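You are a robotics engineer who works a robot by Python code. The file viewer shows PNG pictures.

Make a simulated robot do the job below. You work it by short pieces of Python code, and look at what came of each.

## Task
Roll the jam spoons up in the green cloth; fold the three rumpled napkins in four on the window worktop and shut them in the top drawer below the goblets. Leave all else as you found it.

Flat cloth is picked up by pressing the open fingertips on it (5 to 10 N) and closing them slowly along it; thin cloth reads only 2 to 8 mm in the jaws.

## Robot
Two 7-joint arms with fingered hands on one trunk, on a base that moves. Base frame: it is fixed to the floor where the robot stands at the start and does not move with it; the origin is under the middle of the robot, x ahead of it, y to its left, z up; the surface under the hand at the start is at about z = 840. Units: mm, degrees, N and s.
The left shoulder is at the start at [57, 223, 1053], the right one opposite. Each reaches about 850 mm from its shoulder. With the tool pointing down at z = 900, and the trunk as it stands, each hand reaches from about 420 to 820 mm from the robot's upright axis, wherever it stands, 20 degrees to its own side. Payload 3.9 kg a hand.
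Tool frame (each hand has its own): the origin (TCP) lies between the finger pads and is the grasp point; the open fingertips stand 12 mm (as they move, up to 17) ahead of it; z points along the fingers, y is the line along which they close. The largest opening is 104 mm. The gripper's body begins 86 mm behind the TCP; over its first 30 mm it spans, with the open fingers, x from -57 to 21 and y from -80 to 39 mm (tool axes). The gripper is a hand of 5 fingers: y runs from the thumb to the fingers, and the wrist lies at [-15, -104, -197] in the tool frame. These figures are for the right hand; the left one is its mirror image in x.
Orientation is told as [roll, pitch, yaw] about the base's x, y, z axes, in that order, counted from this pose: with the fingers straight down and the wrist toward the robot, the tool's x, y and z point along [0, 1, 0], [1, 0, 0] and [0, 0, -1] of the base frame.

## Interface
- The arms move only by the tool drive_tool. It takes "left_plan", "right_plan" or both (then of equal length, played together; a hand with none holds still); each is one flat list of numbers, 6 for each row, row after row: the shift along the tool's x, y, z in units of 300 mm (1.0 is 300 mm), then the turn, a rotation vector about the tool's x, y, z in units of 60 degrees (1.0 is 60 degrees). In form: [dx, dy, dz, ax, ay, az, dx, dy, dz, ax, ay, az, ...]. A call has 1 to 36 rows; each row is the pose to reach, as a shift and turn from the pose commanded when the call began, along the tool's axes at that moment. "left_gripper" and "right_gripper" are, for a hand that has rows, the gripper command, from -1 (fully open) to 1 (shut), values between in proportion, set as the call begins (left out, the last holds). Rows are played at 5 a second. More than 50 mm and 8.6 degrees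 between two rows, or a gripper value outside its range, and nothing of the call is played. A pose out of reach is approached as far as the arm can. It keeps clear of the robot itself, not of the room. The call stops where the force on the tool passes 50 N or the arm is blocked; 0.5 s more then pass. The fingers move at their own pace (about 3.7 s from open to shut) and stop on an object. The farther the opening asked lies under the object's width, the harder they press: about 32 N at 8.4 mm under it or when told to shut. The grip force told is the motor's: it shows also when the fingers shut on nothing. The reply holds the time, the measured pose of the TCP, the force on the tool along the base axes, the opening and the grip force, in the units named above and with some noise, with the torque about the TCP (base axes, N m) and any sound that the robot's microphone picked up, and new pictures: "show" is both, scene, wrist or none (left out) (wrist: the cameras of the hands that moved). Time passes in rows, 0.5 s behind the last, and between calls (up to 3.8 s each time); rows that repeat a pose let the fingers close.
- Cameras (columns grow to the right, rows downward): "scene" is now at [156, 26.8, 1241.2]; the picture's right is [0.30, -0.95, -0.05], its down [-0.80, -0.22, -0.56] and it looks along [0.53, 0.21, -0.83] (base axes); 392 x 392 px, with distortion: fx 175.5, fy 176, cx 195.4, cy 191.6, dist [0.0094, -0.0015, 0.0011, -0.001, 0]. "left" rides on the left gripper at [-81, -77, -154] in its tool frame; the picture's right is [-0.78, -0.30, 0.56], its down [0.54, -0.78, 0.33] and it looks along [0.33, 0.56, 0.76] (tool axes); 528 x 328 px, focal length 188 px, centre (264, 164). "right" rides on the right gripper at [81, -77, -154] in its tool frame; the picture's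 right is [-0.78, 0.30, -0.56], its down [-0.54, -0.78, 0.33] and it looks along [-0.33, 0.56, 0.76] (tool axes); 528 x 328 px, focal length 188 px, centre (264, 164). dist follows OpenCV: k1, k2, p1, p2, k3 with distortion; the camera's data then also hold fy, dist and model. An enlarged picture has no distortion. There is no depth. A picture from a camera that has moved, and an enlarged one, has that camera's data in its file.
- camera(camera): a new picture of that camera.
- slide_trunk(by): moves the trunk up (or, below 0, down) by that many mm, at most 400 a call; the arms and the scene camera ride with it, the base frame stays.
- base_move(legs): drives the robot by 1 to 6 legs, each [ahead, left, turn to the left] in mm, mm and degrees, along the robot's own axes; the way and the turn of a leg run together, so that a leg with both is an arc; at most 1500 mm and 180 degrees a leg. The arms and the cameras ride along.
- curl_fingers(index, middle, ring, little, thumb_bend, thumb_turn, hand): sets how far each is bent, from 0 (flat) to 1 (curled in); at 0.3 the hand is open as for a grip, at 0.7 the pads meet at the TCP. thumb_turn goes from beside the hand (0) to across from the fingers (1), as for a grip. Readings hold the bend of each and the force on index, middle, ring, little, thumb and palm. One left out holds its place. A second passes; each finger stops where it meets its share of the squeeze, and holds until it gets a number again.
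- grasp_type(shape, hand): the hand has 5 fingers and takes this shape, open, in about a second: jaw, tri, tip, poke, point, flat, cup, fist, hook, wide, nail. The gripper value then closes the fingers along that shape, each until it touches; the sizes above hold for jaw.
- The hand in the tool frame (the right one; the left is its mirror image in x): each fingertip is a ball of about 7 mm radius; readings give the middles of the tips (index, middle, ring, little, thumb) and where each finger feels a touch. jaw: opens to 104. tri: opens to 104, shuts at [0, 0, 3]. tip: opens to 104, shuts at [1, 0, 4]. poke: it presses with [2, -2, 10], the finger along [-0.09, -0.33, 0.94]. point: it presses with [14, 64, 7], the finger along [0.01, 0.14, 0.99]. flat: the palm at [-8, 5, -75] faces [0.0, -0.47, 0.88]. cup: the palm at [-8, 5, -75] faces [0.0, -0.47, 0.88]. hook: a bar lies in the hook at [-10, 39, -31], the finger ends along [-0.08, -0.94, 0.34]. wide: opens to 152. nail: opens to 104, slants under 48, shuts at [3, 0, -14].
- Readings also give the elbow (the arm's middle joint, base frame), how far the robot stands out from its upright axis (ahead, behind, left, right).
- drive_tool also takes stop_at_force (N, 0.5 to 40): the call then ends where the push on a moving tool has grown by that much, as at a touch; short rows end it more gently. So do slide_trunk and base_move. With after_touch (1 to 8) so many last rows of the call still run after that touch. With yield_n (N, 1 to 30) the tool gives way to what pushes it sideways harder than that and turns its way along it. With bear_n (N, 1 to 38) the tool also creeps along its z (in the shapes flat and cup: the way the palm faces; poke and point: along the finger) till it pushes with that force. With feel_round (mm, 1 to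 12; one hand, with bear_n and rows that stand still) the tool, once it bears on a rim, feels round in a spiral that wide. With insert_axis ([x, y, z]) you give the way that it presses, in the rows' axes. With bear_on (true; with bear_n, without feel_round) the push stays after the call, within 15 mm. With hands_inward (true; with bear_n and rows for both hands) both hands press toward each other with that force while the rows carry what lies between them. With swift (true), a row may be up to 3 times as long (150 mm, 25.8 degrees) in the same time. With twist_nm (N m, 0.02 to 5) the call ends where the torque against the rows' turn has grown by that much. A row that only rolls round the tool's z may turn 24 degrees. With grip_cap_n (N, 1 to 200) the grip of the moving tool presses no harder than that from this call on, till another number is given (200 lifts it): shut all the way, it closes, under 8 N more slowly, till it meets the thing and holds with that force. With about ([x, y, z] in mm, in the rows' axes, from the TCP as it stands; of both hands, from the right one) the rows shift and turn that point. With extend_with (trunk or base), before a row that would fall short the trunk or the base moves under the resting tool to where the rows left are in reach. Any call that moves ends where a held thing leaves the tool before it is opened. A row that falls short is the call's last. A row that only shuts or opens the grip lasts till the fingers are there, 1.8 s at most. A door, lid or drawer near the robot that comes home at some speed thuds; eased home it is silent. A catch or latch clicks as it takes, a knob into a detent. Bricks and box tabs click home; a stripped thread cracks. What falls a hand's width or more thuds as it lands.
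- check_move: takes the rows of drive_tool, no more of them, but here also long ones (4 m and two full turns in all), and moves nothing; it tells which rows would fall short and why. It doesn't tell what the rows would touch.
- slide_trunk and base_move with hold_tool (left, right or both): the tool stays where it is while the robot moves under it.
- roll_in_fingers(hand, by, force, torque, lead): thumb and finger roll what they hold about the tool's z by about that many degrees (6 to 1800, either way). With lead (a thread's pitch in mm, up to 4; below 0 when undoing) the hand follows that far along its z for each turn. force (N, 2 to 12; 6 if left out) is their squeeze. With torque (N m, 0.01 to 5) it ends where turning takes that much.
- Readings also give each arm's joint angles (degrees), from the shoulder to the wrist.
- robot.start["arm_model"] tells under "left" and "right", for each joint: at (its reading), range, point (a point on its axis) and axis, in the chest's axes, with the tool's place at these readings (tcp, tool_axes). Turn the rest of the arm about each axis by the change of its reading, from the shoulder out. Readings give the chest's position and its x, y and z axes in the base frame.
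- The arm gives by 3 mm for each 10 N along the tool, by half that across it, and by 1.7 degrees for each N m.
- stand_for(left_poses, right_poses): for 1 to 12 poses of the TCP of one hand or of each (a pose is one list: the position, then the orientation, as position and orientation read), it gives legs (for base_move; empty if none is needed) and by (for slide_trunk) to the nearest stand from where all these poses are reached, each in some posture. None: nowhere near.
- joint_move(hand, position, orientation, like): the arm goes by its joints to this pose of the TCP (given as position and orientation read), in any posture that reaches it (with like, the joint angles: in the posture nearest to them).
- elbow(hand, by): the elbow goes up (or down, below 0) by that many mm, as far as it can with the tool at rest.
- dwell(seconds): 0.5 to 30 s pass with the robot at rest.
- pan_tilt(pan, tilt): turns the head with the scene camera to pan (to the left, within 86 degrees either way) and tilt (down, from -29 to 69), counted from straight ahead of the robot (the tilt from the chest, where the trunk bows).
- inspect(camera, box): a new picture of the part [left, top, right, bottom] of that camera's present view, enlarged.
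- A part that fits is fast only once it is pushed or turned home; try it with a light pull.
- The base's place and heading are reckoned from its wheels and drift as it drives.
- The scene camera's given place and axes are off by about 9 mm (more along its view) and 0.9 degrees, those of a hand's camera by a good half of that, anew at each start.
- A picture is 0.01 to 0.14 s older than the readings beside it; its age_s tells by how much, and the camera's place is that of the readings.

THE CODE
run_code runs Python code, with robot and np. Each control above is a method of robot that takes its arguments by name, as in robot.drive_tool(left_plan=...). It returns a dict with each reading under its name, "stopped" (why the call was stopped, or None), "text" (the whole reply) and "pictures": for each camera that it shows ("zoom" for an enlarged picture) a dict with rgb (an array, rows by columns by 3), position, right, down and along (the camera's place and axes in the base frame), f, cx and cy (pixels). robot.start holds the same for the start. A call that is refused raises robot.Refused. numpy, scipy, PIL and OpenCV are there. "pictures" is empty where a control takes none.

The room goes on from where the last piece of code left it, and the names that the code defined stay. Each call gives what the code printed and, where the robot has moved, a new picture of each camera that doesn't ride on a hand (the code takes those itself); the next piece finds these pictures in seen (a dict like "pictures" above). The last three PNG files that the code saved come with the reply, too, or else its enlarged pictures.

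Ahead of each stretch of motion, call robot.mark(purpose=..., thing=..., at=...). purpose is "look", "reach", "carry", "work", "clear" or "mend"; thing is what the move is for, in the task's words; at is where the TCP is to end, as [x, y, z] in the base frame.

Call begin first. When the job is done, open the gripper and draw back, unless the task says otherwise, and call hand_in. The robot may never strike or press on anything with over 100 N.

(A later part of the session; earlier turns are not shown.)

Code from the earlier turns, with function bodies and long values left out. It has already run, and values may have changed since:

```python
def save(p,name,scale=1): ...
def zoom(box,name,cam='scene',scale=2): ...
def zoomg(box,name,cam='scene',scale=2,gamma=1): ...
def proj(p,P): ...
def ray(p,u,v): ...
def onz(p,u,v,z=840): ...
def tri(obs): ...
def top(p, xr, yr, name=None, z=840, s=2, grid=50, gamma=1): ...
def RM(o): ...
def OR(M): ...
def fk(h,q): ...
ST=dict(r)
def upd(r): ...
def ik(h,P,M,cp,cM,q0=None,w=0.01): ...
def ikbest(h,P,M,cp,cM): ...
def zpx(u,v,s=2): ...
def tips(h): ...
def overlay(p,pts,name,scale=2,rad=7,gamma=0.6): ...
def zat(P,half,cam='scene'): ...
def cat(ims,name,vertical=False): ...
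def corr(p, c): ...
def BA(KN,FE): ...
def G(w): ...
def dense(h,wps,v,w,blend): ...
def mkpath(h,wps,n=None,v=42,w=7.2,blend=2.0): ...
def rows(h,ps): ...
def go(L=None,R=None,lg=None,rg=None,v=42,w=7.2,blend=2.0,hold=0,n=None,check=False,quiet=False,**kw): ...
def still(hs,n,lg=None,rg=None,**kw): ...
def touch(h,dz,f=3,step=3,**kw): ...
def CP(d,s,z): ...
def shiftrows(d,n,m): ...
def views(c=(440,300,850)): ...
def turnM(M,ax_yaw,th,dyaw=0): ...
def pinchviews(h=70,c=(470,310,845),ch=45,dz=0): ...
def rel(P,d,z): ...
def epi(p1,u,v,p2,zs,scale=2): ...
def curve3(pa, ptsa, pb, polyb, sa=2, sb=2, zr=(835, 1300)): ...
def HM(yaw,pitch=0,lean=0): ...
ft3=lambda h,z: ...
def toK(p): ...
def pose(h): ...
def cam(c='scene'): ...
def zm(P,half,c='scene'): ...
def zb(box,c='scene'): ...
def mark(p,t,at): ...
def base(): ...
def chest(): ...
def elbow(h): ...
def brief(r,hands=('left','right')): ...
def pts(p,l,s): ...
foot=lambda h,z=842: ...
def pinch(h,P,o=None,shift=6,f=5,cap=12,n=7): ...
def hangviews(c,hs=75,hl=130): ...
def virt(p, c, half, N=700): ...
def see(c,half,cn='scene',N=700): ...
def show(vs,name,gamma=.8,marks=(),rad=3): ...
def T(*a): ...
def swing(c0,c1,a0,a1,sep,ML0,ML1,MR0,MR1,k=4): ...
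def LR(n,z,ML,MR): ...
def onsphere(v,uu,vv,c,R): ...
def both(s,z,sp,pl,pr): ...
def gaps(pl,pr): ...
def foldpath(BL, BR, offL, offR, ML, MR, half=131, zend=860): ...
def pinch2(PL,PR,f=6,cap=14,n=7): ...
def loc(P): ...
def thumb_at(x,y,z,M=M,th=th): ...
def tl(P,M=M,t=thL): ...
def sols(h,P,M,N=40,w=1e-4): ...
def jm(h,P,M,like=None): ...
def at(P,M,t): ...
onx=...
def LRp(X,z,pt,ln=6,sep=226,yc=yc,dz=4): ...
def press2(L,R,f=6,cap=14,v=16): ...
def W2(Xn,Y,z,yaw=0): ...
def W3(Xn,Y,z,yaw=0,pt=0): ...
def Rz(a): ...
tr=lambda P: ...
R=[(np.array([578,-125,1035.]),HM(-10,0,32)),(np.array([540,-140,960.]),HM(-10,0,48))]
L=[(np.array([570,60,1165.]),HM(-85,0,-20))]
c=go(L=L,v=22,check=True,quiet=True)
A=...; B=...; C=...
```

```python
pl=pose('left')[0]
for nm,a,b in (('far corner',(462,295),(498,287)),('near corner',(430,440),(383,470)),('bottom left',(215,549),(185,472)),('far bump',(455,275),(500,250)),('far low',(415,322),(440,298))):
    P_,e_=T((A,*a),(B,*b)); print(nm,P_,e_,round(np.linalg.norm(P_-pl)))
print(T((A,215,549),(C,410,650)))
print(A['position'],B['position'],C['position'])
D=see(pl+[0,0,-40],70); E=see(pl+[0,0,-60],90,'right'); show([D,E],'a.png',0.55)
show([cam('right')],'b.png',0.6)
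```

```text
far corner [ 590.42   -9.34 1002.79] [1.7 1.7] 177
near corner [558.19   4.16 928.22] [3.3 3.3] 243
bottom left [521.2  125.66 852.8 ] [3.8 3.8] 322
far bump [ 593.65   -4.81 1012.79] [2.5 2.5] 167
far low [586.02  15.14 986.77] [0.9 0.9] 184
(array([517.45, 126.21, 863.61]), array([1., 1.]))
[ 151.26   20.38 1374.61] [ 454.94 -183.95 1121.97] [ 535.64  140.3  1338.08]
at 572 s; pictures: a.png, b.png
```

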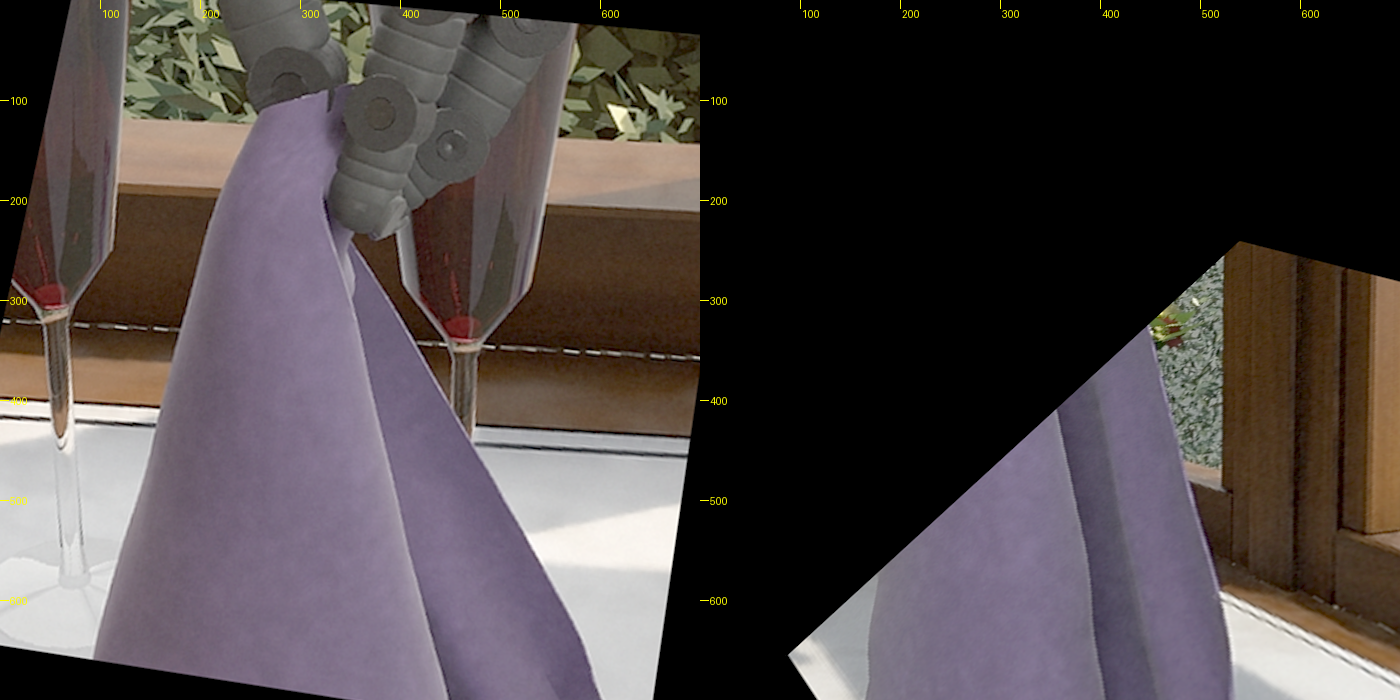

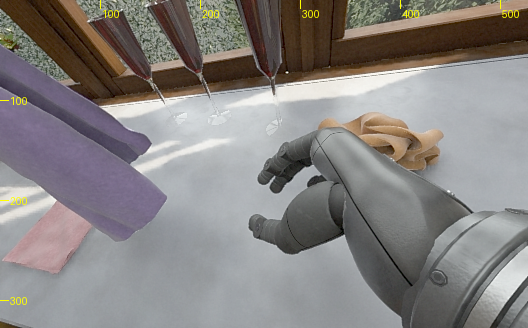

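```python
mark('mend','purple napkin',[590,-65,935])
R=[(np.array([590,-65,935.]),HM(40,0,58))]
c=go(R=R,v=22,check=True,quiet=True)
if 'every row' in c['text']:
    r=go(R=R,v=22)
    A=see([570,40,970],130); B=see([570,40,970],130,'right'); 
    show([A],'a.png',0.55); show([B],'b.png',0.5); show([cam('right')],'c.png',0.55)
    print(B['position'],elbow('right'))
else: print(c['text'])
```

```text
10 rows; every row is in reach
right fingertips at the last pose, as now bent (base frame): [[-45.0, 601.0, 941.0], [-39.0, 609.0, 926.0], [22.0, 633.0, 943.0], [31.0, 642.0, 937.0], [-7.0, 576.0, 934.0]]
t 574.5 stopped: None
  right [590.14 -64.3  935.3 ] [58.1 -0.1 40. ] F [ 0.52 -0.58  0.7 ] w 28.9 gf 0.1 gap 45.4 elbow [ 334. -354. 1072.]
[ 587.47 -178.45 1084.2 ] [ 333.93 -353.57 1072.  ]
at 574 s; pictures: scene, a.png, b.png, c.png
```

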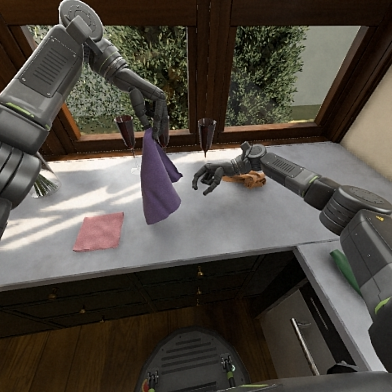

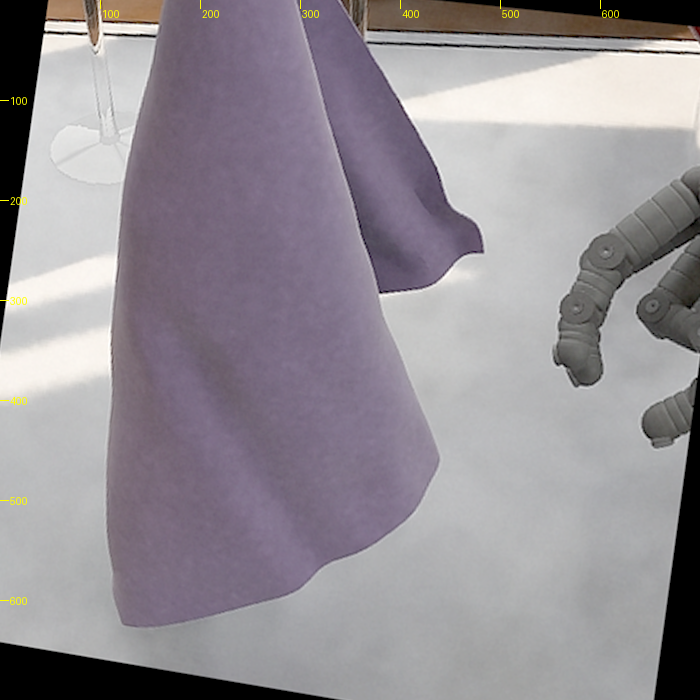

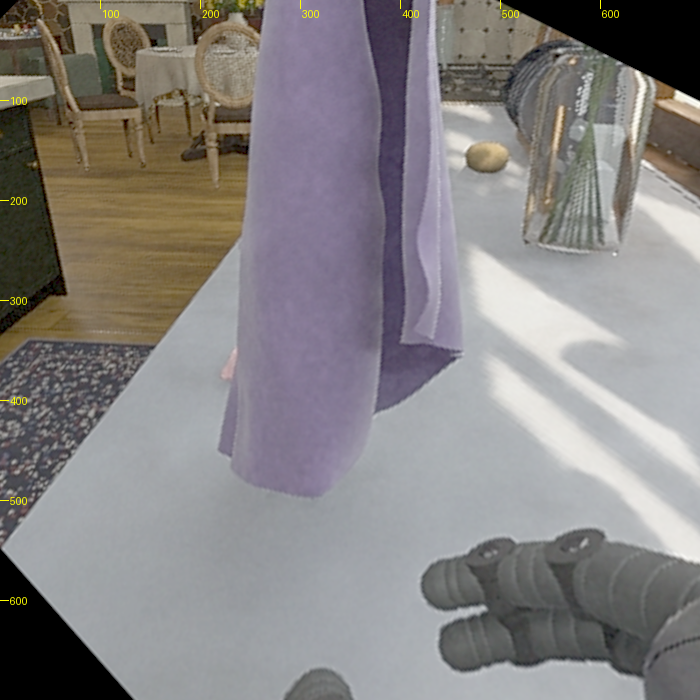

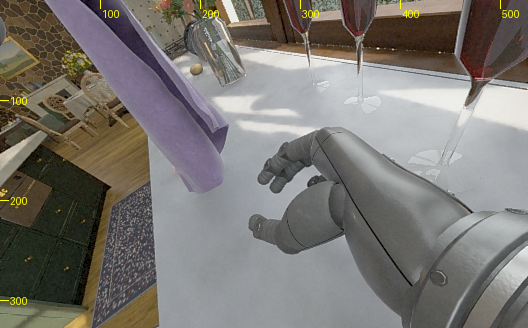

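```python
A=see([590,0,1010],45); B=see([590,0,1010],45,'right')
show([A],'a.png',0.5); show([B],'b.png',0.45)
for ln in (75,90,100):
  for yw in (0,20):
    q=ikbest('right',np.array([592,5,1020.]),HM(yw,0,ln),*chest()); print(yw,ln,q[0].round(),round(q[1],1),round(q[3],1),q[2].round())
```

```text
0 75 [ 51.  41. -51. 101.  76. -26.  66.] 0.0 42.8 [ 267. -389.  997.]
20 75 [ 51.  30. -39.  82. 108. -52.  24.] 0.0 53.0 [ 296. -340.  980.]
0 90 [ 69.  47. -85.  97.  62.  11. 100.] 0.0 46.6 [ 287. -411. 1065.]
20 90 [ 44.  25. -31.  77. 118. -53.  18.] 0.0 45.9 [ 281. -315.  946.]
0 100 [ 62.  44. -81.  94.  59.  19. 104.] 0.0 50.0 [ 283. -400. 1037.]
20 100 [ 39.  18. -23.  74. 119. -56.  17.] 0.0 41.5 [ 269. -282.  920.]
at 574 s; pictures: a.png, b.png
```

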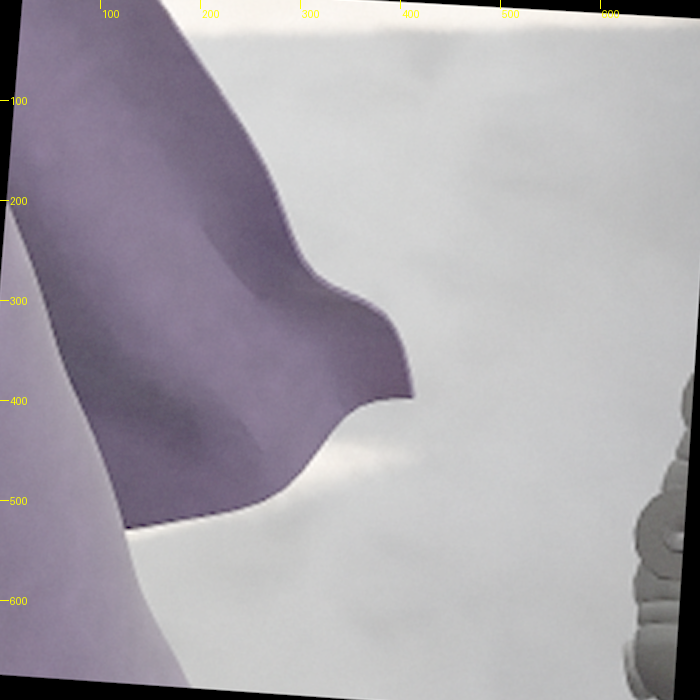

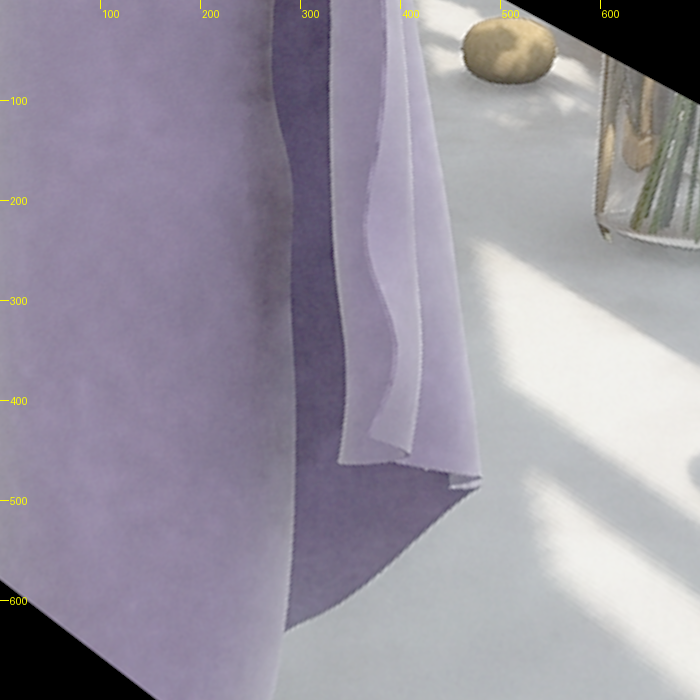

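```python
for a,b in (((413,398),(370,435)),((362,405),(410,455)),((280,492),(340,463)),((392,325),(396,345)),((315,275),(367,235)),((262,160),(381,110)),((125,528),(400,465))):
    print(a,b,T((A,*a),(B,*b)))
print(tips('right'),pose('right')[1].T@(tips('right')-pose('right')[0]).T)
```

```text
(413, 398) (370, 435) (array([ 591.93,   -8.06, 1000.93]), array([0.9, 0.9]))
(362, 405) (410, 455) (array([597.48,  -1.76, 995.07]), array([0.7, 0.7]))
(280, 492) (340, 463) (array([588.36,   9.49, 988.26]), array([0.7, 0.7]))
(392, 325) (396, 345) (array([ 594.87,   -5.31, 1011.6 ]), array([1.4, 1.4]))
(315, 275) (367, 235) (array([ 591.52,    4.65, 1022.84]), array([1.3, 1.3]))
(262, 160) (381, 110) (array([ 593.98,   10.84, 1038.37]), array([0.3, 0.3]))
(125, 528) (400, 465) (array([597.19,  30.51, 976.23]), array([1.8, 1.8]))
[[ 600.83  -43.76  940.3 ]
 [ 607.58  -50.68  925.57]
 [ 623.01 -114.38  943.22]
 [ 630.54 -124.43  936.31]
 [ 570.93  -77.19  933.37]] [[  8.9  -8.7 -24.7 -37.2  -0.3]
 [ 21.4  22.1  -7.   -7.7 -23. ]
 [  4.9   4.5 -54.7 -61.7   3.1]]
at 574 s; pictures: none, as the robot has not moved
```

```python
Mr=HM(2,0,62); Pp=np.array([593,13,1008.])
mark('mend','purple napkin',list(Pp))
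R=[(Pp-Mr[:,2]*62+[0,0,-12],Mr),(Pp-Mr[:,2]*32,Mr),(Pp,Mr)]
c=go(R=R,v=20,check=True,quiet=True)
if 'every row' in c['text']:
    r=go(R=R,v=20,rg=G(22))
    A=see(Pp,55); B=see(Pp,55,'right'); show([A,B],'a.png',0.5)
    print(tips('right'))
else: print(c['text'])
```

```text
11 rows; every row is in reach
right fingertips at the last pose, as now bent (base frame): [[-112.0, 604.0, 1014.0], [-103.0, 606.0, 998.0], [-39.0, 588.0, 1012.0], [-28.0, 589.0, 1004.0], [-98.0, 561.0, 1006.0]]
t 577.0 stopped: None
  right [ 592.72   12.75 1007.9 ] [62.1 -0.2  2.4] F [ 0.38 -0.16  0.3 ] w 21.3 gf 0.1 gap 37.1 elbow [ 324. -376. 1234.]
[[ 609.11   20.22 1012.86]
 [ 611.17   12.8   998.27]
 [ 588.3   -49.25 1012.4 ]
 [ 588.05  -59.44 1003.87]
 [ 573.04   14.49 1006.25]]
at 577 s; pictures: scene, a.png
```

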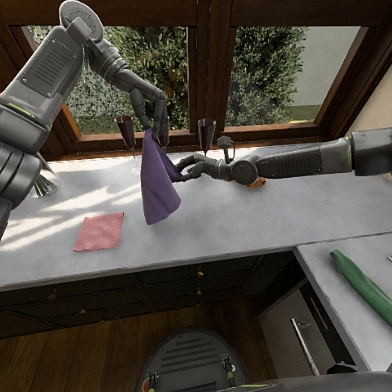

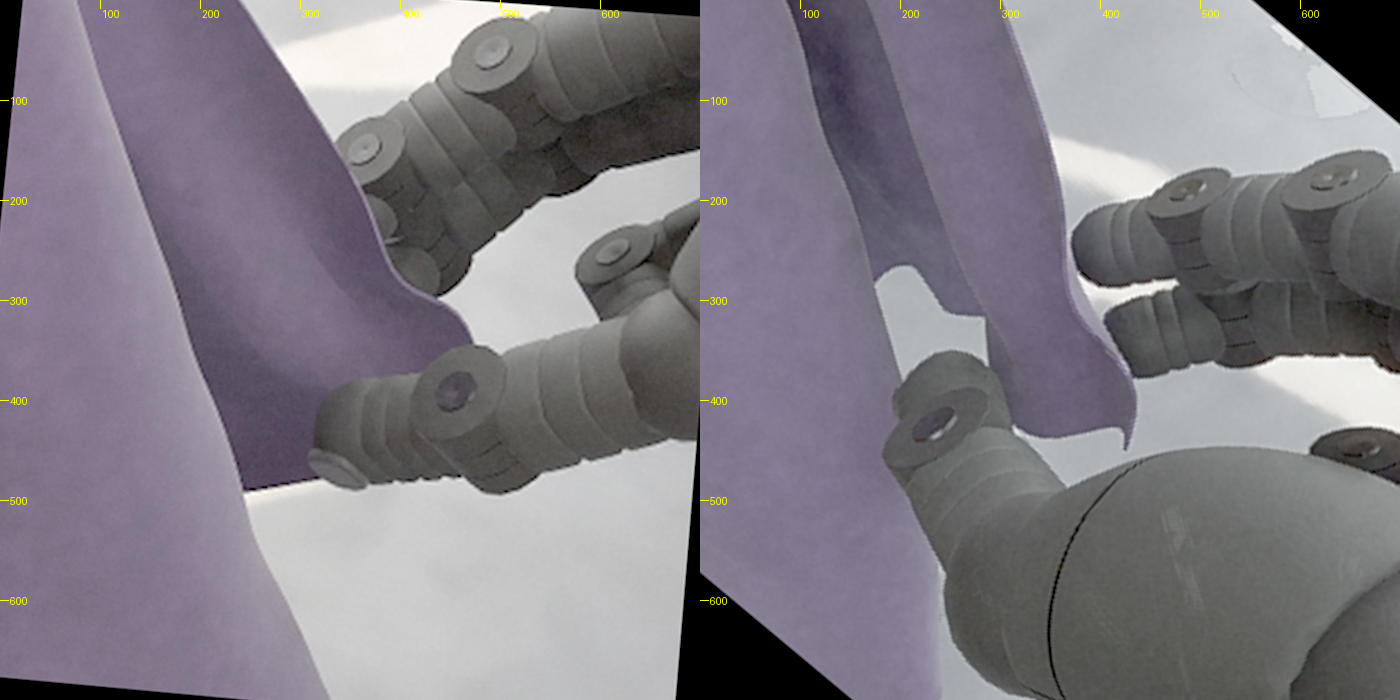

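```python
r=still(['right'],6,rg=1,grip_cap_n=12)
mark('mend','purple napkin',[570,-70,1125])
L=[(np.array([570,110,1150.]),HM(-50,0,-22)),(np.array([570,125,1125.]),HM(-10,0,-22))]
R=[(np.array([585,-25,1060.]),HM(0,0,45)),(np.array([570,-65,1125.]),HM(0,0,15))]
c=go(L=L,R=R,v=24,check=True,quiet=True)
if 'every row' in c['text']:
    r=go(L=L,R=R,v=24,hold=1)
    A=see([570,30,1010],170); show([A],'a.png',0.55); show([cam('left'),cam('right')],'b.png',0.6)
else: print(c['text'])
```

```text
t 579.7 stopped: None
  right [ 592.66   12.35 1007.9 ] [62.  -0.2  2.4] F [ 0.27 -0.24  0.2 ] w 0.0 gf 12.1 gap 12.4 elbow [ 324. -376. 1234.]
13 rows; right hand would fall short: row 6, 7, 8, 9, 10, 11, 12, 13 (row 6: joint 3, 5 at its end (1 is at the shoulder); short by 12.0 mm and 4.0 degrees; another posture of the arm reaches the last pose; with extend_with the robot looks for a place from which the rows are in reach)
left fingertips at the last pose, as now bent (base frame): [[-198.0, 545.0, 1125.0], [-215.0, 549.0, 1116.0], [-254.0, 542.0, 1176.0], [-267.0, 541.0, 1176.0], [-208.0, 540.0, 1121.0]]
right fingertips at the last pose, as now bent (base frame): [[-30.0, 573.0, 1124.0], [-14.0, 577.0, 1119.0], [21.0, 573.0, 1182.0], [33.0, 575.0, 1183.0], [-21.0, 567.0, 1121.0]]
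right hand would fall short: row 6, 7, 8, 9, 10, 11, 12, 13 (row 6: joint 3, 5 at its end (1 is at the shoulder); short by 12.0 mm and 4.0 degrees; another posture of the arm reaches the last pose; with extend_with the robot looks for a place from which the rows are in reach)
left fingertips at the last pose, as now bent (base frame): [[-198.0, 545.0, 1125.0], [-215.0, 549.0, 1116.0], [-254.0, 542.0, 1176.0], [-267.0, 541.0, 1176.0], [-208.0, 540.0, 1121.0]]
right fingertips at the last pose, as now bent (base frame): [[-30.0, 573.0, 1124.0], [-14.0, 577.0, 1119.0], [21.0, 573.0, 1182.0], [33.0, 575.0, 1183.0], [-21.0, 567.0, 1121.0]]
at 580 s; pictures: scene
```

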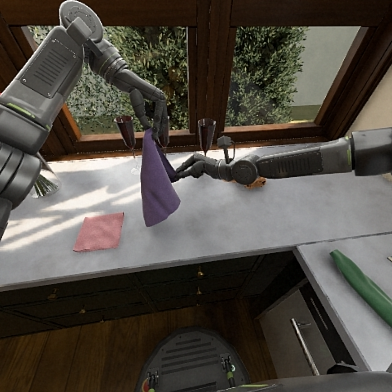

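```python
print(ST['right_joint angles'],ST['left_joint angles'])
print(robot.start['arm_model']['right']['range'])
q=ikbest('right',pose('right')[0],pose('right')[1],*chest()); print(q)
```

```text
[111.2, 38.3, -129.5, 101.2, 118.8, 8.0, 54.7] [99.5, 8.5, -55.3, 41.7, 108.4, -104.3, -32.3]
[[-66.0, 170.0], [-23.0, 147.0], [-147.0, 147.0], [2.0, 144.0], [-164.0, 164.0], [-115.0, 115.0], [-172.0, 172.0]]
(array([ 57.4 ,  39.67, -54.53, 100.67,  69.96, -36.63,  67.08]), np.float64(0.006696995275158544), array([ 287.65, -382.74, 1018.75]), np.float64(43.332995867869684))
at 580 s; pictures: none, as the robot has not moved
```

```python
r=robot.elbow(hand='right',by=-180); brief(r); print(r['right_joint angles'],r['text'][:200])
c=go(L=L,R=R,v=24,check=True)
```

```text
t 581.0 stopped: None
  left [ 569.68   60.73 1164.9 ] [-20.2   0.1 -84.9] F [-0.47 -0.44  0.1 ] w 0.0 gf 12.2 gap 12.8 elbow [ 396.  291. 1211.]
  right [ 592.67   13.06 1007.9 ] [62.  -0.2  2.4] F [ 0.28 -0.14  0.5 ] w 0.0 gf 12.2 gap 12.4 elbow [ 320. -387. 1212.]
  >> right hand out of reach, approached as far as the arm can: row 1
[106.4, 40.9, -122.2, 101.2, 148.1, 4.3, 21.6] t: 581.0
left_position: [-143.3, 554.7, 1164.9]
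left_orientation: [-20.2, 0.1, 13.5]
left_wrist_force: [0.5, -0.4, 0.1]
left_wrist_torque: [0.05, 0.1, 0.06]
left_width: 0.0
left_finger_force: 12.2
lef
13 rows; right hand would fall short: row 6, 7, 8, 9, 10, 11, 12, 13 (row 6: joint 3, 5 at its end (1 is at the shoulder); short by 12.0 mm and 4.0 degrees; another posture of the arm reaches the last pose; with extend_with the robot looks for a place from which the rows are in reach)
left fingertips at the last pose, as now bent (base frame): [[-198.0, 545.0, 1125.0], [-215.0, 549.0, 1116.0], [-254.0, 542.0, 1176.0], [-267.0, 541.0, 1176.0], [-208.0, 541.0, 1121.0]]
right fingertips at the last pose, as now bent (base frame): [[-30.0, 574.0, 1124.0], [-14.0, 577.0, 1119.0], [21.0, 575.0, 1182.0], [34.0, 576.0, 1184.0], [-20.0, 567.0, 1121.0]]
at 581 s; pictures: scene
```

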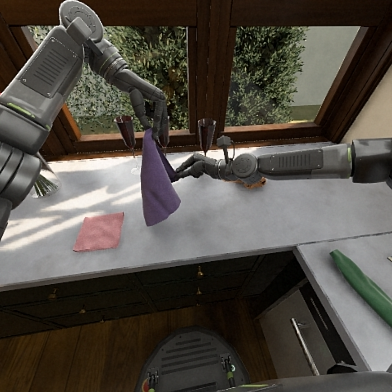

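```python
import types
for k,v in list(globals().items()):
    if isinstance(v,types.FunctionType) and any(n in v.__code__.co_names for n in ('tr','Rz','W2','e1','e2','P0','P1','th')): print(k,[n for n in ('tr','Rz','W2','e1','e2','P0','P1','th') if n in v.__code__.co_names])
cp,cM=chest()
q0=np.array(ST['right_joint angles'])
o=fk('right',q0); print([np.shape(x) for x in o]); print(cp+cM@o[0], cp+cM.T@o[0])
```

```text
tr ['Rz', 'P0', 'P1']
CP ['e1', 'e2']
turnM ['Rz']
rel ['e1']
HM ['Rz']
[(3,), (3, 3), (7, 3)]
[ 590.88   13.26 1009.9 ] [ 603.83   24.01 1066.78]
at 581 s; pictures: none, as the robot has not moved
```

```python
def jpath(h,q0,q1,n=8):
    cp,cM=chest(); out=[]
    for t in np.linspace(0,1,n+1):
        o=fk(h,q0+(q1-q0)*t); out.append((cp+cM@o[0],cM@o[1]))
    return out
for Pt,Mt in ((np.array([570,-65,1110.]),HM(0,0,20)),(np.array([580,-30,1060.]),HM(0,0,45)),(np.array([570,-65,1110.]),HM(20,0,20))):
    q=ikbest('right',Pt,Mt,*chest()); print(q[0].round())
    for P_,M_ in jpath('right',q0,q[0]): print('  ',P_.round(),M_[:,2].round(2),M_[:,1].round(2))
```

```text
[103.  43. -80. 104.  76. -72.  70.]
   [ 591.   13. 1010.] [-0.03  0.88 -0.47] [1.   0.04 0.01]
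   [ 563.   34. 1028.] [-0.17  0.86 -0.49] [ 0.98  0.19 -0.01]
   [ 540.   42. 1040.] [-0.27  0.8  -0.54] [ 0.95  0.3  -0.03]
   [ 525.   42. 1048.] [-0.32  0.72 -0.61] [ 0.93  0.37 -0.06]
   [ 518.   33. 1053.] [-0.33  0.64 -0.69] [ 0.92  0.39 -0.08]
   [ 522.   17. 1059.] [-0.3   0.55 -0.78] [ 0.93  0.36 -0.1 ]
   [ 533.   -5. 1070.] [-0.23  0.48 -0.85] [ 0.96  0.28 -0.1 ]
   [ 551.  -33. 1086.] [-0.12  0.41 -0.91] [ 0.99  0.16 -0.06]
   [ 570.  -65. 1110.] [ 0.    0.34 -0.94] [ 1.  0. -0.]
[ 75.  46. -61. 107.  69. -54.  74.]
   [ 591.   13. 1010.] [-0.03  0.88 -0.47] [1.   0.04 0.01]
   [ 562.   39. 1023.] [-0.16  0.88 -0.45] [ 0.98  0.17 -0.01]
   [ 539.   54. 1032.] [-0.25  0.86 -0.45] [ 0.96  0.27 -0.02]
   [ 524.   59. 1038.] [-0.3   0.82 -0.48] [ 0.94  0.33 -0.02]
   [ 518.   56. 1042.] [-0.32  0.79 -0.52] [ 0.93  0.35 -0.03]
   [ 522.   46. 1045.] [-0.29  0.76 -0.58] [ 0.94  0.33 -0.04]
   [ 535.   29. 1048.] [-0.23  0.74 -0.63] [ 0.96  0.27 -0.03]
   [ 555.    4. 1052.] [-0.13  0.73 -0.67] [ 0.99  0.15 -0.02]
   [ 580.  -30. 1060.] [ 0.    0.71 -0.71] [ 1.  0. -0.]
[ 97.  43. -73.  96.  89. -69.  41.]
   [ 591.   13. 1010.] [-0.03  0.88 -0.47] [1.   0.04 0.01]
   [ 570.   32. 1030.] [-0.15  0.85 -0.5 ] [0.98 0.19 0.03]
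   [ 553.   41. 1045.] [-0.23  0.8  -0.55] [0.95 0.31 0.04]
   [ 542.   41. 1057.] [-0.28  0.73 -0.62] [0.92 0.4  0.05]
   [ 537.   32. 1066.] [-0.3   0.65 -0.7 ] [0.89 0.45 0.04]
   [ 538.   17. 1075.] [-0.28  0.57 -0.77] [0.88 0.48 0.03]
   [ 546.   -4. 1084.] [-0.24  0.48 -0.84] [0.88 0.47 0.02]
   [ 557.  -32. 1096.] [-0.18  0.4  -0.9 ] [0.91 0.42 0.01]
   [ 570.  -65. 1110.] [-0.12  0.32 -0.94] [ 0.94  0.34 -0.  ]
at 581 s; pictures: none, as the robot has not moved
```

```python
mark('mend','purple napkin',[570,-50,1105])
L=[(np.array([575,128,1130.]),HM(-25,0,-28))]
c=go(L=L,v=24,check=True,quiet=True)
if 'every row' in c['text']:
    r=go(L=L,v=24)
    r=jm('right',np.array([570,-50,1105.]),HM(0,0,20),like=[100,43,-78,104,76,-70,70])
    print(ST['right_joint angles'])
    A=see([570,30,1010],170); show([A],'a.png',0.55); show([cam('left'),cam('right')],'b.png',0.6)
```

```text
11 rows; every row is in reach
left fingertips at the last pose, as now bent (base frame): [[-202.0, 548.0, 1131.0], [-216.0, 555.0, 1120.0], [-262.0, 560.0, 1176.0], [-275.0, 563.0, 1174.0], [-213.0, 546.0, 1126.0]]
t 583.6 stopped: None
  left [ 574.67  128.73 1129.6 ] [-28.2  -0.2 -25.2] F [-0.11 -1.4  -0.4 ] w 0.0 gf 11.8 gap 11.7 elbow [ 337.  456. 1146.]
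t 586.4 stopped: None
  right [ 570.52  -49.27 1105.  ] [20.   0.   0.3] F [ 0.16  0.38 -0.2 ] w 0.0 gf 12.0 gap 12.4 elbow [ 324. -385. 1196.]
[99.3, 40.8, -75.6, 104.3, 73.4, -74.6, 71.2]
[99.3, 40.8, -75.6, 104.3, 73.4, -74.6, 71.2]
at 587 s; pictures: scene, a.png, b.png
```

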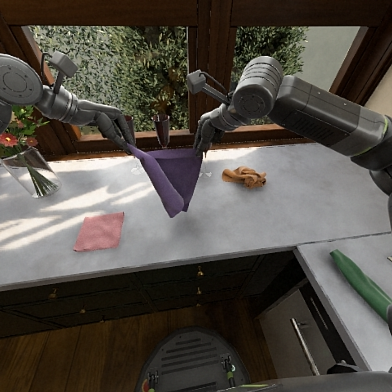

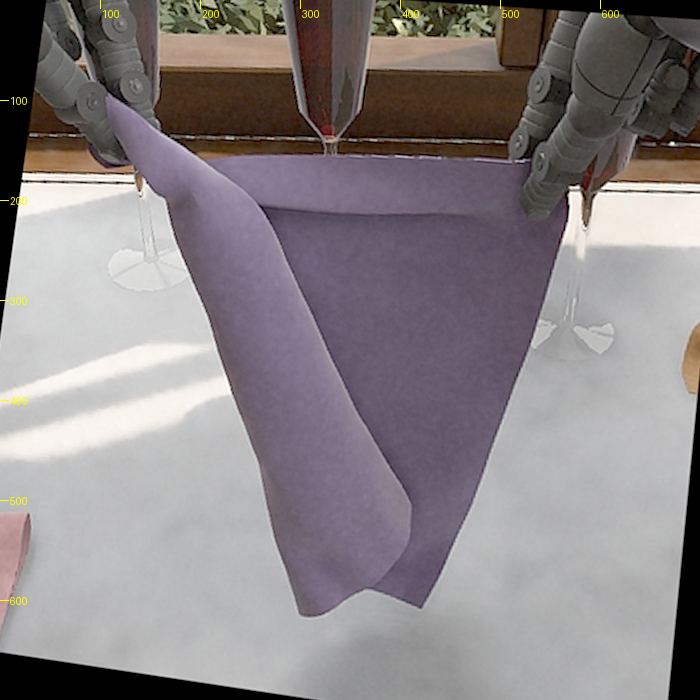

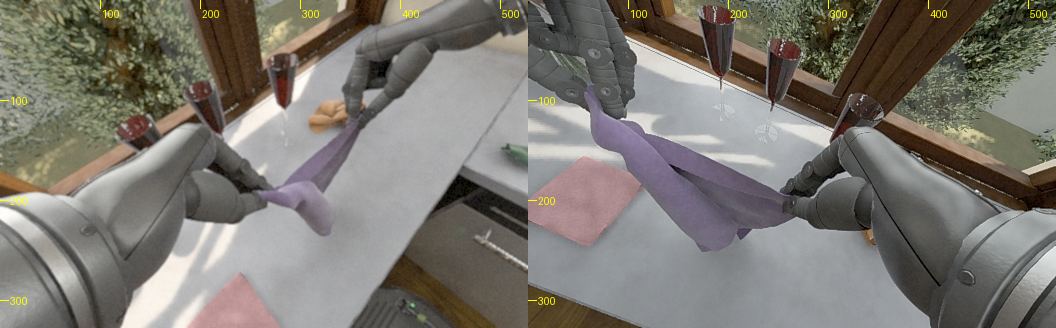

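```python
mark('mend','purple napkin',[590,-40,1140])
r=still(['left'],2,lg=G(28))
L=[(np.array([572,175,1120.]),HM(-20,0,-35)),(np.array([570,190,980.]),HM(-10,0,-55))]
R=[(np.array([575,-48,1115.]),HM(0,0,8)),(np.array([590,-40,1140.]),HM(0,0,-22))]
c=go(L=L,R=R,v=24,check=True,quiet=True)
if 'every row' in c['text']:
    r=go(L=L,R=R,v=24,hold=3)
    A=see([580,-30,980],180); C=see([580,-30,960],150,'left'); B=see([580,-30,950],130,'right')
    show([A],'a.png',0.55); show([C],'b.png',0.55); show([B],'c.png',0.55)
    print(ST['right_joint angles'],ST['left_joint angles'])
else: print(c['text'])
```

```text
t 588.8 stopped: None
  left [ 574.89  128.19 1129.5 ] [-28.   -0.1 -25.2] F [-0.23 -0.88  0.2 ] w 28.1 gf 0.1 gap 44.3 elbow [ 338.  455. 1147.]
10 rows; every row is in reach
left fingertips at the last pose, as now bent (base frame): [[-261.0, 557.0, 985.0], [-272.0, 558.0, 971.0], [-330.0, 531.0, 991.0], [-342.0, 530.0, 986.0], [-268.0, 514.0, 979.0]]
right fingertips at the last pose, as now bent (base frame): [[-53.0, 591.0, 1133.0], [-38.0, 594.0, 1139.0], [-47.0, 585.0, 1210.0], [-38.0, 586.0, 1220.0], [-44.0, 584.0, 1136.0]]
t 592.3 stopped: None
  left [569.85 189.18 980.3 ] [-55.    0.1  -9.7] F [-0.35 -1.67 -0.3 ] w 28.1 gf 0.0 gap 44.3 elbow [ 234.  524. 1046.]
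  right [ 590.08  -40.74 1140.2 ] [-21.9  -0.1   0.2] F [ 0.73 -0.51  0.2 ] w 0.0 gf 12.2 gap 12.4 elbow [ 364. -258. 1282.]
[114.7, 16.1, -89.7, 85.4, 67.9, -99.9, 55.7] [52.7, 55.9, -49.4, 98.3, 101.2, -42.3, 31.5]
at 593 s; pictures: scene, a.png, b.png, c.png
```

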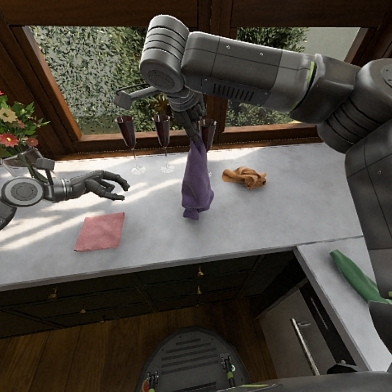

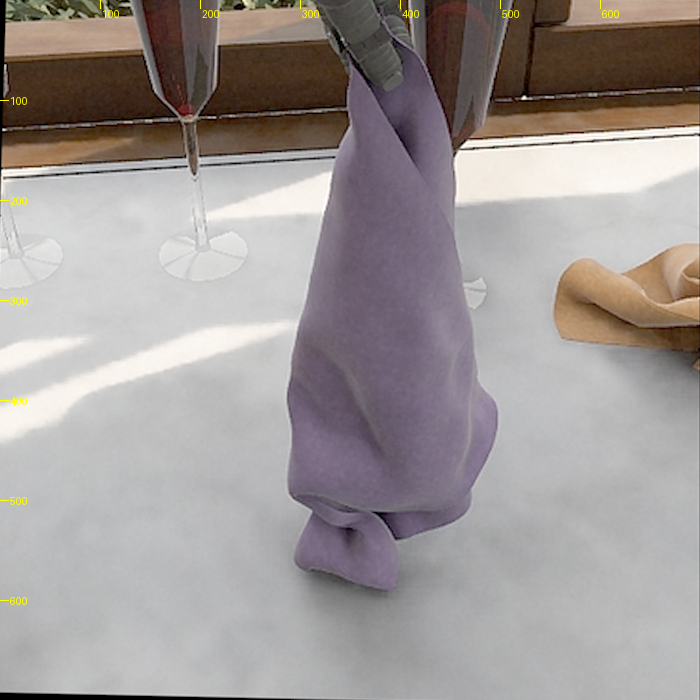

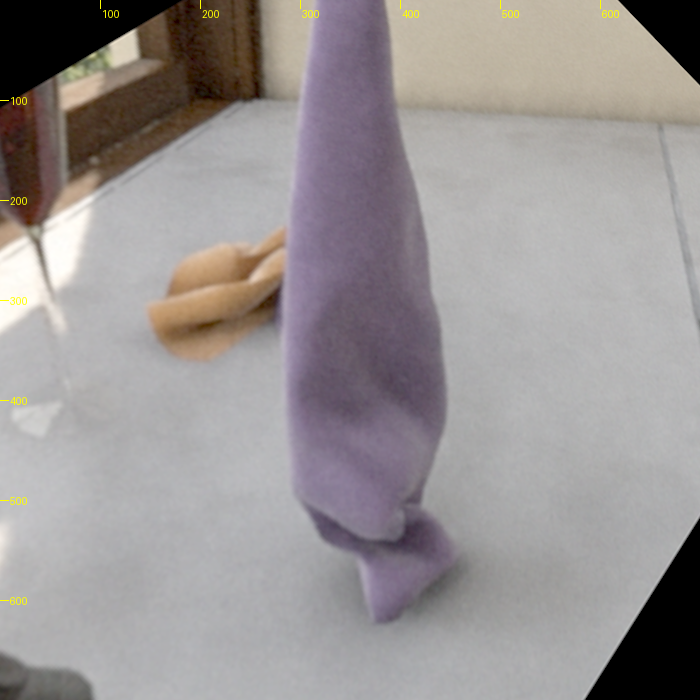

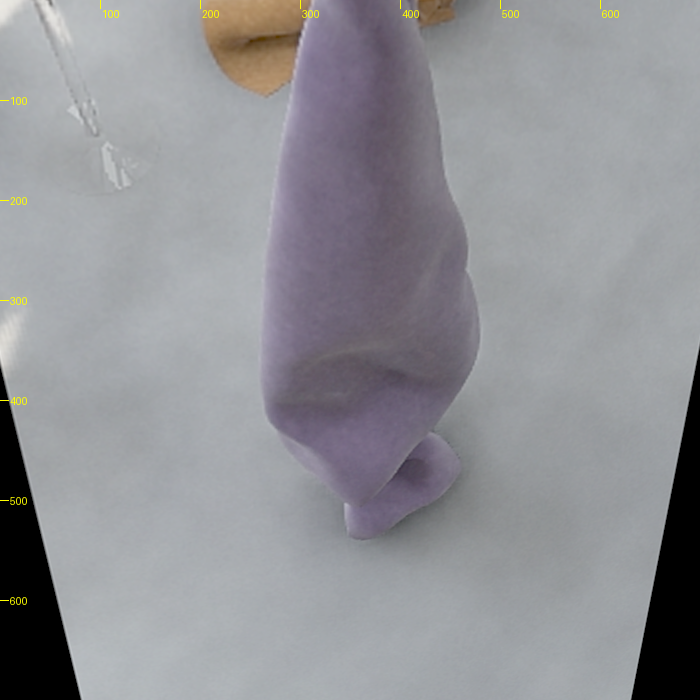

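```python
print(ST['trunk travel left (down, up)'])
def ikq(h,P,M):
    q=ikbest(h,np.array(P,float),M,*chest()); return f'{q[0].round()} err {q[1]:.1f} margin {q[3]:.0f} elbow {q[2].round()}'
for P in ([560,0,1200],[560,80,1200],[600,0,1200]):
  for o in ((-75,0,0),(-75,0,15),(-90,0,15),(-75,-25,15)):
    print('R',P,o,ikq('right',P,HM(*o)))
for P in ([540,-30,960],[540,50,960]):
  for o in ((-90,0,60),(-60,0,60),(-40,0,60),(-20,0,50),(-40,0,35)):
    print('L',P,o,ikq('left',P,HM(*o)))
```

```text
[-278.0, 114.0]
R [560, 0, 1200] (-75, 0, 0) [ 134.   -7. -117.   54.  109. -113.  118.] err 0.0 margin 2 elbow [ 319. -129. 1367.]
R [560, 0, 1200] (-75, 0, 15) [ 137.    1. -114.   73.  103. -104.  136.] err 0.0 margin 11 elbow [ 307. -172. 1387.]
R [560, 0, 1200] (-90, 0, 15) [ 136.   -5. -118.   62.  109. -110.  144.] err 0.0 margin 5 elbow [ 310. -136. 1379.]
R [560, 0, 1200] (-75, -25, 15) [ 138.  -11. -121.   72.   93. -112.  134.] err 0.0 margin 3 elbow [ 300. -106. 1381.]
R [560, 80, 1200] (-75, 0, 0) [ 133.  -21. -123.   37.  115. -113.  115.] err 8.9 margin 2 elbow [ 306.  -51. 1346.]
R [560, 80, 1200] (-75, 0, 15) [ 133.  -13. -110.   56.  102. -108.  135.] err 0.0 margin 7 elbow [ 313.  -94. 1362.]
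R [560, 80, 1200] (-90, 0, 15) [ 134.  -21. -121.   42.  113. -113.  139.] err 2.1 margin 2 elbow [ 302.  -51. 1351.]
R [560, 80, 1200] (-75, -25, 15) [ 135.  -21. -118.   58.   92. -113.  131.] err 13.4 margin 2 elbow [ 298.  -50. 1356.]
R [600, 0, 1200] (-75, 0, 0) [ 128.  -13. -121.   36.  105. -113.  107.] err 0.0 margin 2 elbow [ 331.  -94. 1338.]
R [600, 0, 1200] (-75, 0, 15) [ 132.   -2. -112.   61.   97. -105.  130.] err 0.0 margin 10 elbow [ 326. -156. 1363.]
R [600, 0, 1200] (-90, 0, 15) [ 130.   -9. -116.   48.  101. -113.  136.] err 0.0 margin 2 elbow [ 330. -116. 1349.]
R [600, 0, 1200] (-75, -25, 15) [ 131.  -12. -119.   61.   84. -112.  127.] err 0.0 margin 3 elbow [ 322.  -99. 1352.]
L [540, -30, 960] (-90, 0, 60) [ 58.  21. -70. 116.  15. -59. -21.] err 0.0 margin 28 elbow [333. 363. 989.]
L [540, -30, 960] (-60, 0, 60) [ 63.   6. -79. 107.  -3. -91.   4.] err 0.0 margin 24 elbow [ 359.  274. 1003.]
L [540, -30, 960] (-40, 0, 60) [  92.   -7. -106.   94.   27. -102.   42.] err 0.0 margin 13 elbow [ 394.  202. 1152.]
L [540, -30, 960] (-20, 0, 50) [  99.  -14. -109.   79.   49. -102.   57.] err 0.0 margin 9 elbow [ 382.  161. 1191.]
L [540, -30, 960] (-40, 0, 35) [  97.    3. -100.   98.   44.  -85.   50.] err 0.0 margin 26 elbow [ 400.  258. 1183.]
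L [540, 50, 960] (-90, 0, 60) [ 56.  36. -68. 123.  20. -53. -23.] err 0.0 margin 21 elbow [ 300.  440. 1004.]
L [540, 50, 960] (-60, 0, 60) [ 51.  17. -67. 119.  -6. -88.  -8.] err 0.0 margin 25 elbow [318. 338. 957.]
L [540, 50, 960] (-40, 0, 60) [  91.    7. -105.  108.   23. -103.   42.] err 0.0 margin 12 elbow [ 400.  282. 1149.]
L [540, 50, 960] (-20, 0, 50) [ 106.   -3. -115.   96.   53.  -98.   65.] err 0.0 margin 17 elbow [ 391.  226. 1230.]
L [540, 50, 960] (-40, 0, 35) [  97.   17. -100.  110.   41.  -84.   48.] err 0.0 margin 31 elbow [ 391.  339. 1180.]
at 593 s; pictures: none, as the robot has not moved
```

```python
mark('mend','purple napkin',[590,0,1200])
R=[(np.array([590,-25,1185.]),HM(-25,0,-5)),(np.array([590,0,1200.]),HM(-80,0,15))]
c=go(R=R,v=26,check=True,quiet=True)
if 'every row' in c['text']:
    r=go(R=R,v=26,hold=3)
    A=see([590,0,1010],190); C=see([590,0,980],160,'left'); B=see([590,0,980],110,'right')
    show([A],'a.png',0.55); show([C],'b.png',0.55); show([B],'c.png',0.55)
    print(ST['right_joint angles'])
else: print(c['text'])
```

```text
15 rows; every row is in reach
right fingertips at the last pose, as now bent (base frame): [[-88.0, 593.0, 1198.0], [-82.0, 578.0, 1194.0], [-77.0, 543.0, 1256.0], [-74.0, 531.0, 1259.0], [-92.0, 583.0, 1196.0]]
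t 596.4 stopped: None
  right [ 590.46    0.15 1199.5 ] [ 15.   -0.1 -80. ] F [ 0.37 -0.26 -0.4 ] w 0.0 gf 12.1 gap 11.4 elbow [ 332. -157. 1356.]
[130.0, -1.7, -107.9, 61.3, 94.5, -110.6, 134.7]
at 597 s; pictures: scene, a.png, b.png, c.png
```

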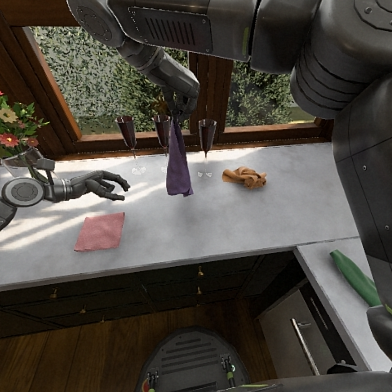

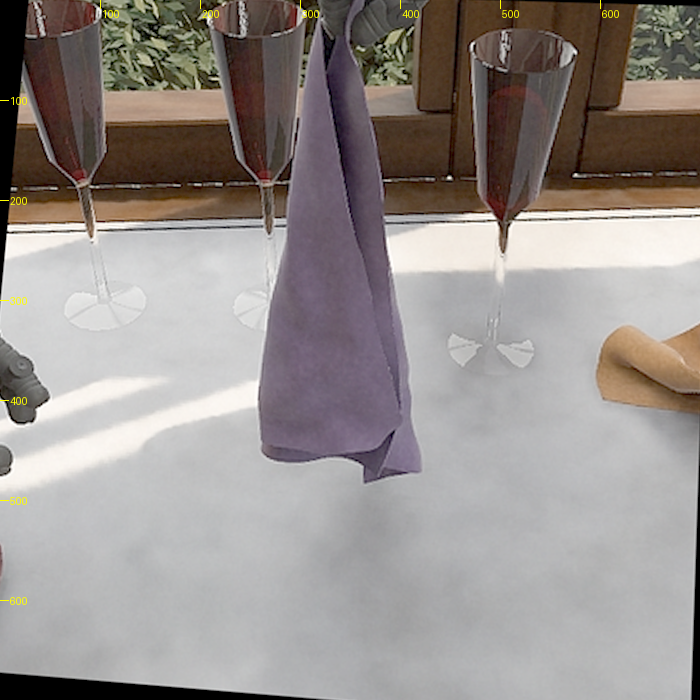

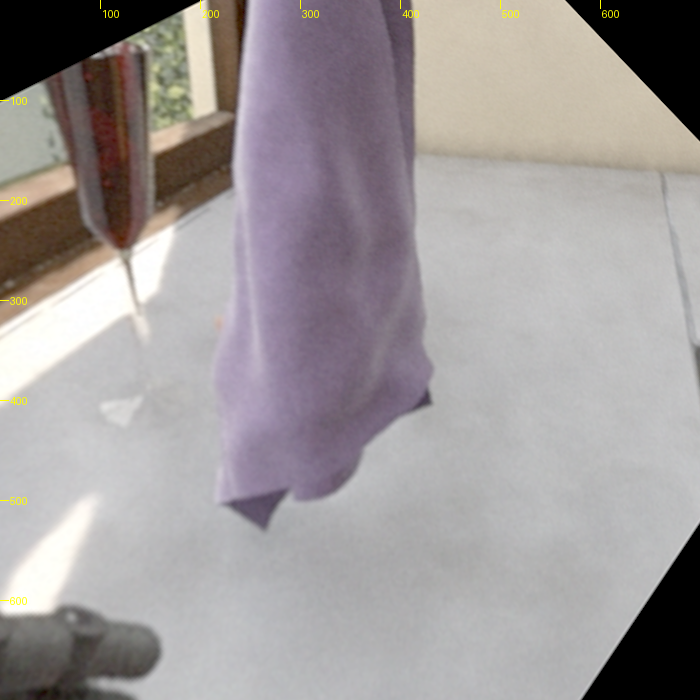

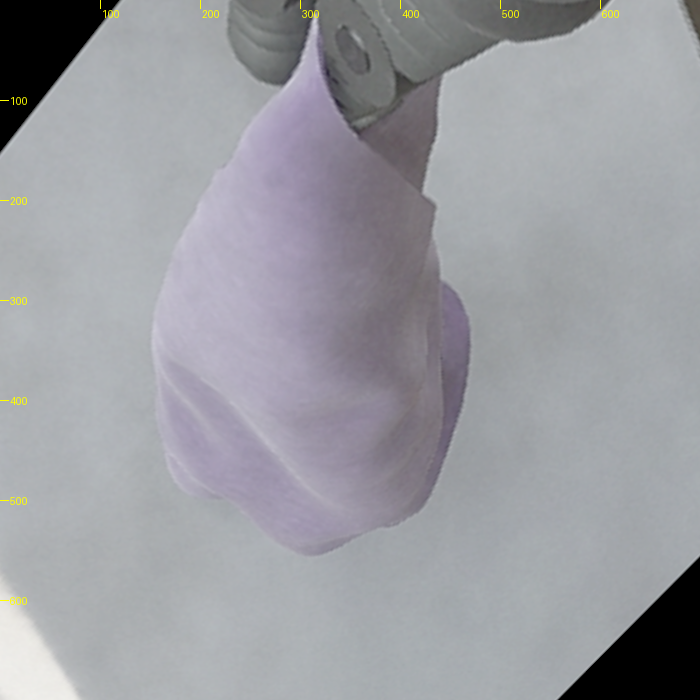

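```python
A=see([575,0,940],70); C=see([575,0,930],70,'left')
show([A],'a.png',0.5); show([C],'b.png',0.5)
```

```text
at 598 s; pictures: a.png, b.png
```

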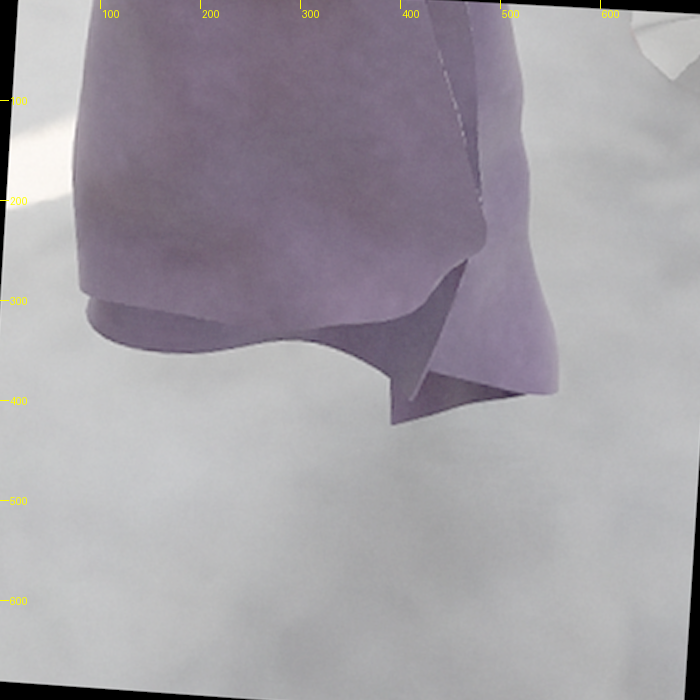

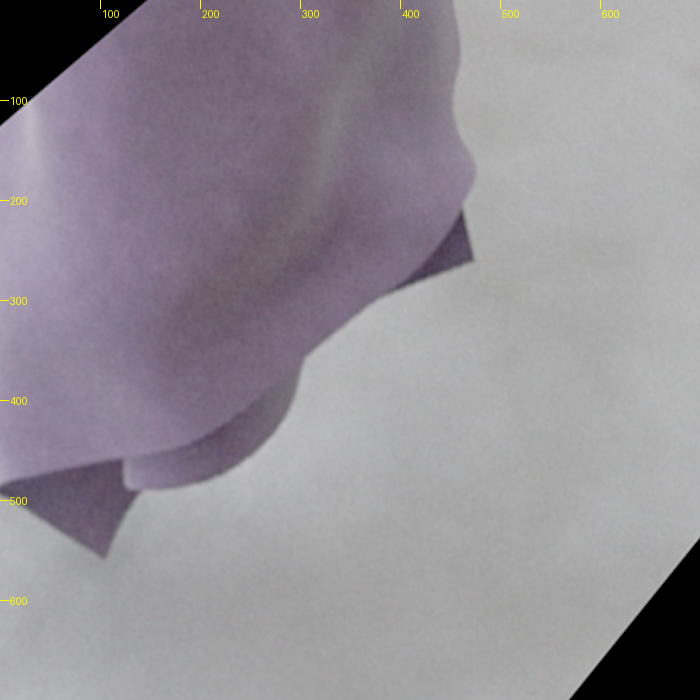

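```python
pr=pose('right')[0]
for nm,a,c_ in (('BR',(412,400),(474,261)),('BL',(392,424),(105,558)),('TL?',(485,245),(475,170)),('TL2',(410,312),(475,170)),('TL3',(485,245),(455,110)),('left bottom',(80,290),(150,455)),('inner lobe',(90,325),(130,485))):
    P_,e_=T((A,*a),(C,*c_)); print(nm,P_,e_,round(np.linalg.norm(P_-pr)))
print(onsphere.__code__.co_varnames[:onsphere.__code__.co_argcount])
for q in [(485,245),(450,272),(410,312),(300,328),(200,320),(80,290)]:
    print(q,[onx(A,*q,X).round() for X in (540,555,570)])
```

```text
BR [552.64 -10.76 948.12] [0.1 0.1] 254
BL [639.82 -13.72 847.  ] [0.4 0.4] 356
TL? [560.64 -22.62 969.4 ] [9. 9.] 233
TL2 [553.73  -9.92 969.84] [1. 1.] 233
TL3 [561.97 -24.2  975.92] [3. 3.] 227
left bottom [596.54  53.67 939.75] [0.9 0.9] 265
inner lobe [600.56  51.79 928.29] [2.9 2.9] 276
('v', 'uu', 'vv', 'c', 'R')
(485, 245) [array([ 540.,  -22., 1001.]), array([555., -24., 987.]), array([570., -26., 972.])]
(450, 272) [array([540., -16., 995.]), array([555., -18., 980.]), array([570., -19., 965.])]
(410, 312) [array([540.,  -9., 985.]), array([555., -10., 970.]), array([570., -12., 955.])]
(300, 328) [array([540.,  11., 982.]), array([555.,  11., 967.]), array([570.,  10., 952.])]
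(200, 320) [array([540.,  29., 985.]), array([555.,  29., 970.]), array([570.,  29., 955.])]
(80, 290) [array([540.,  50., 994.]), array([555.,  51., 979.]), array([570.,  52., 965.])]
at 598 s; pictures: none, as the robot has not moved
```

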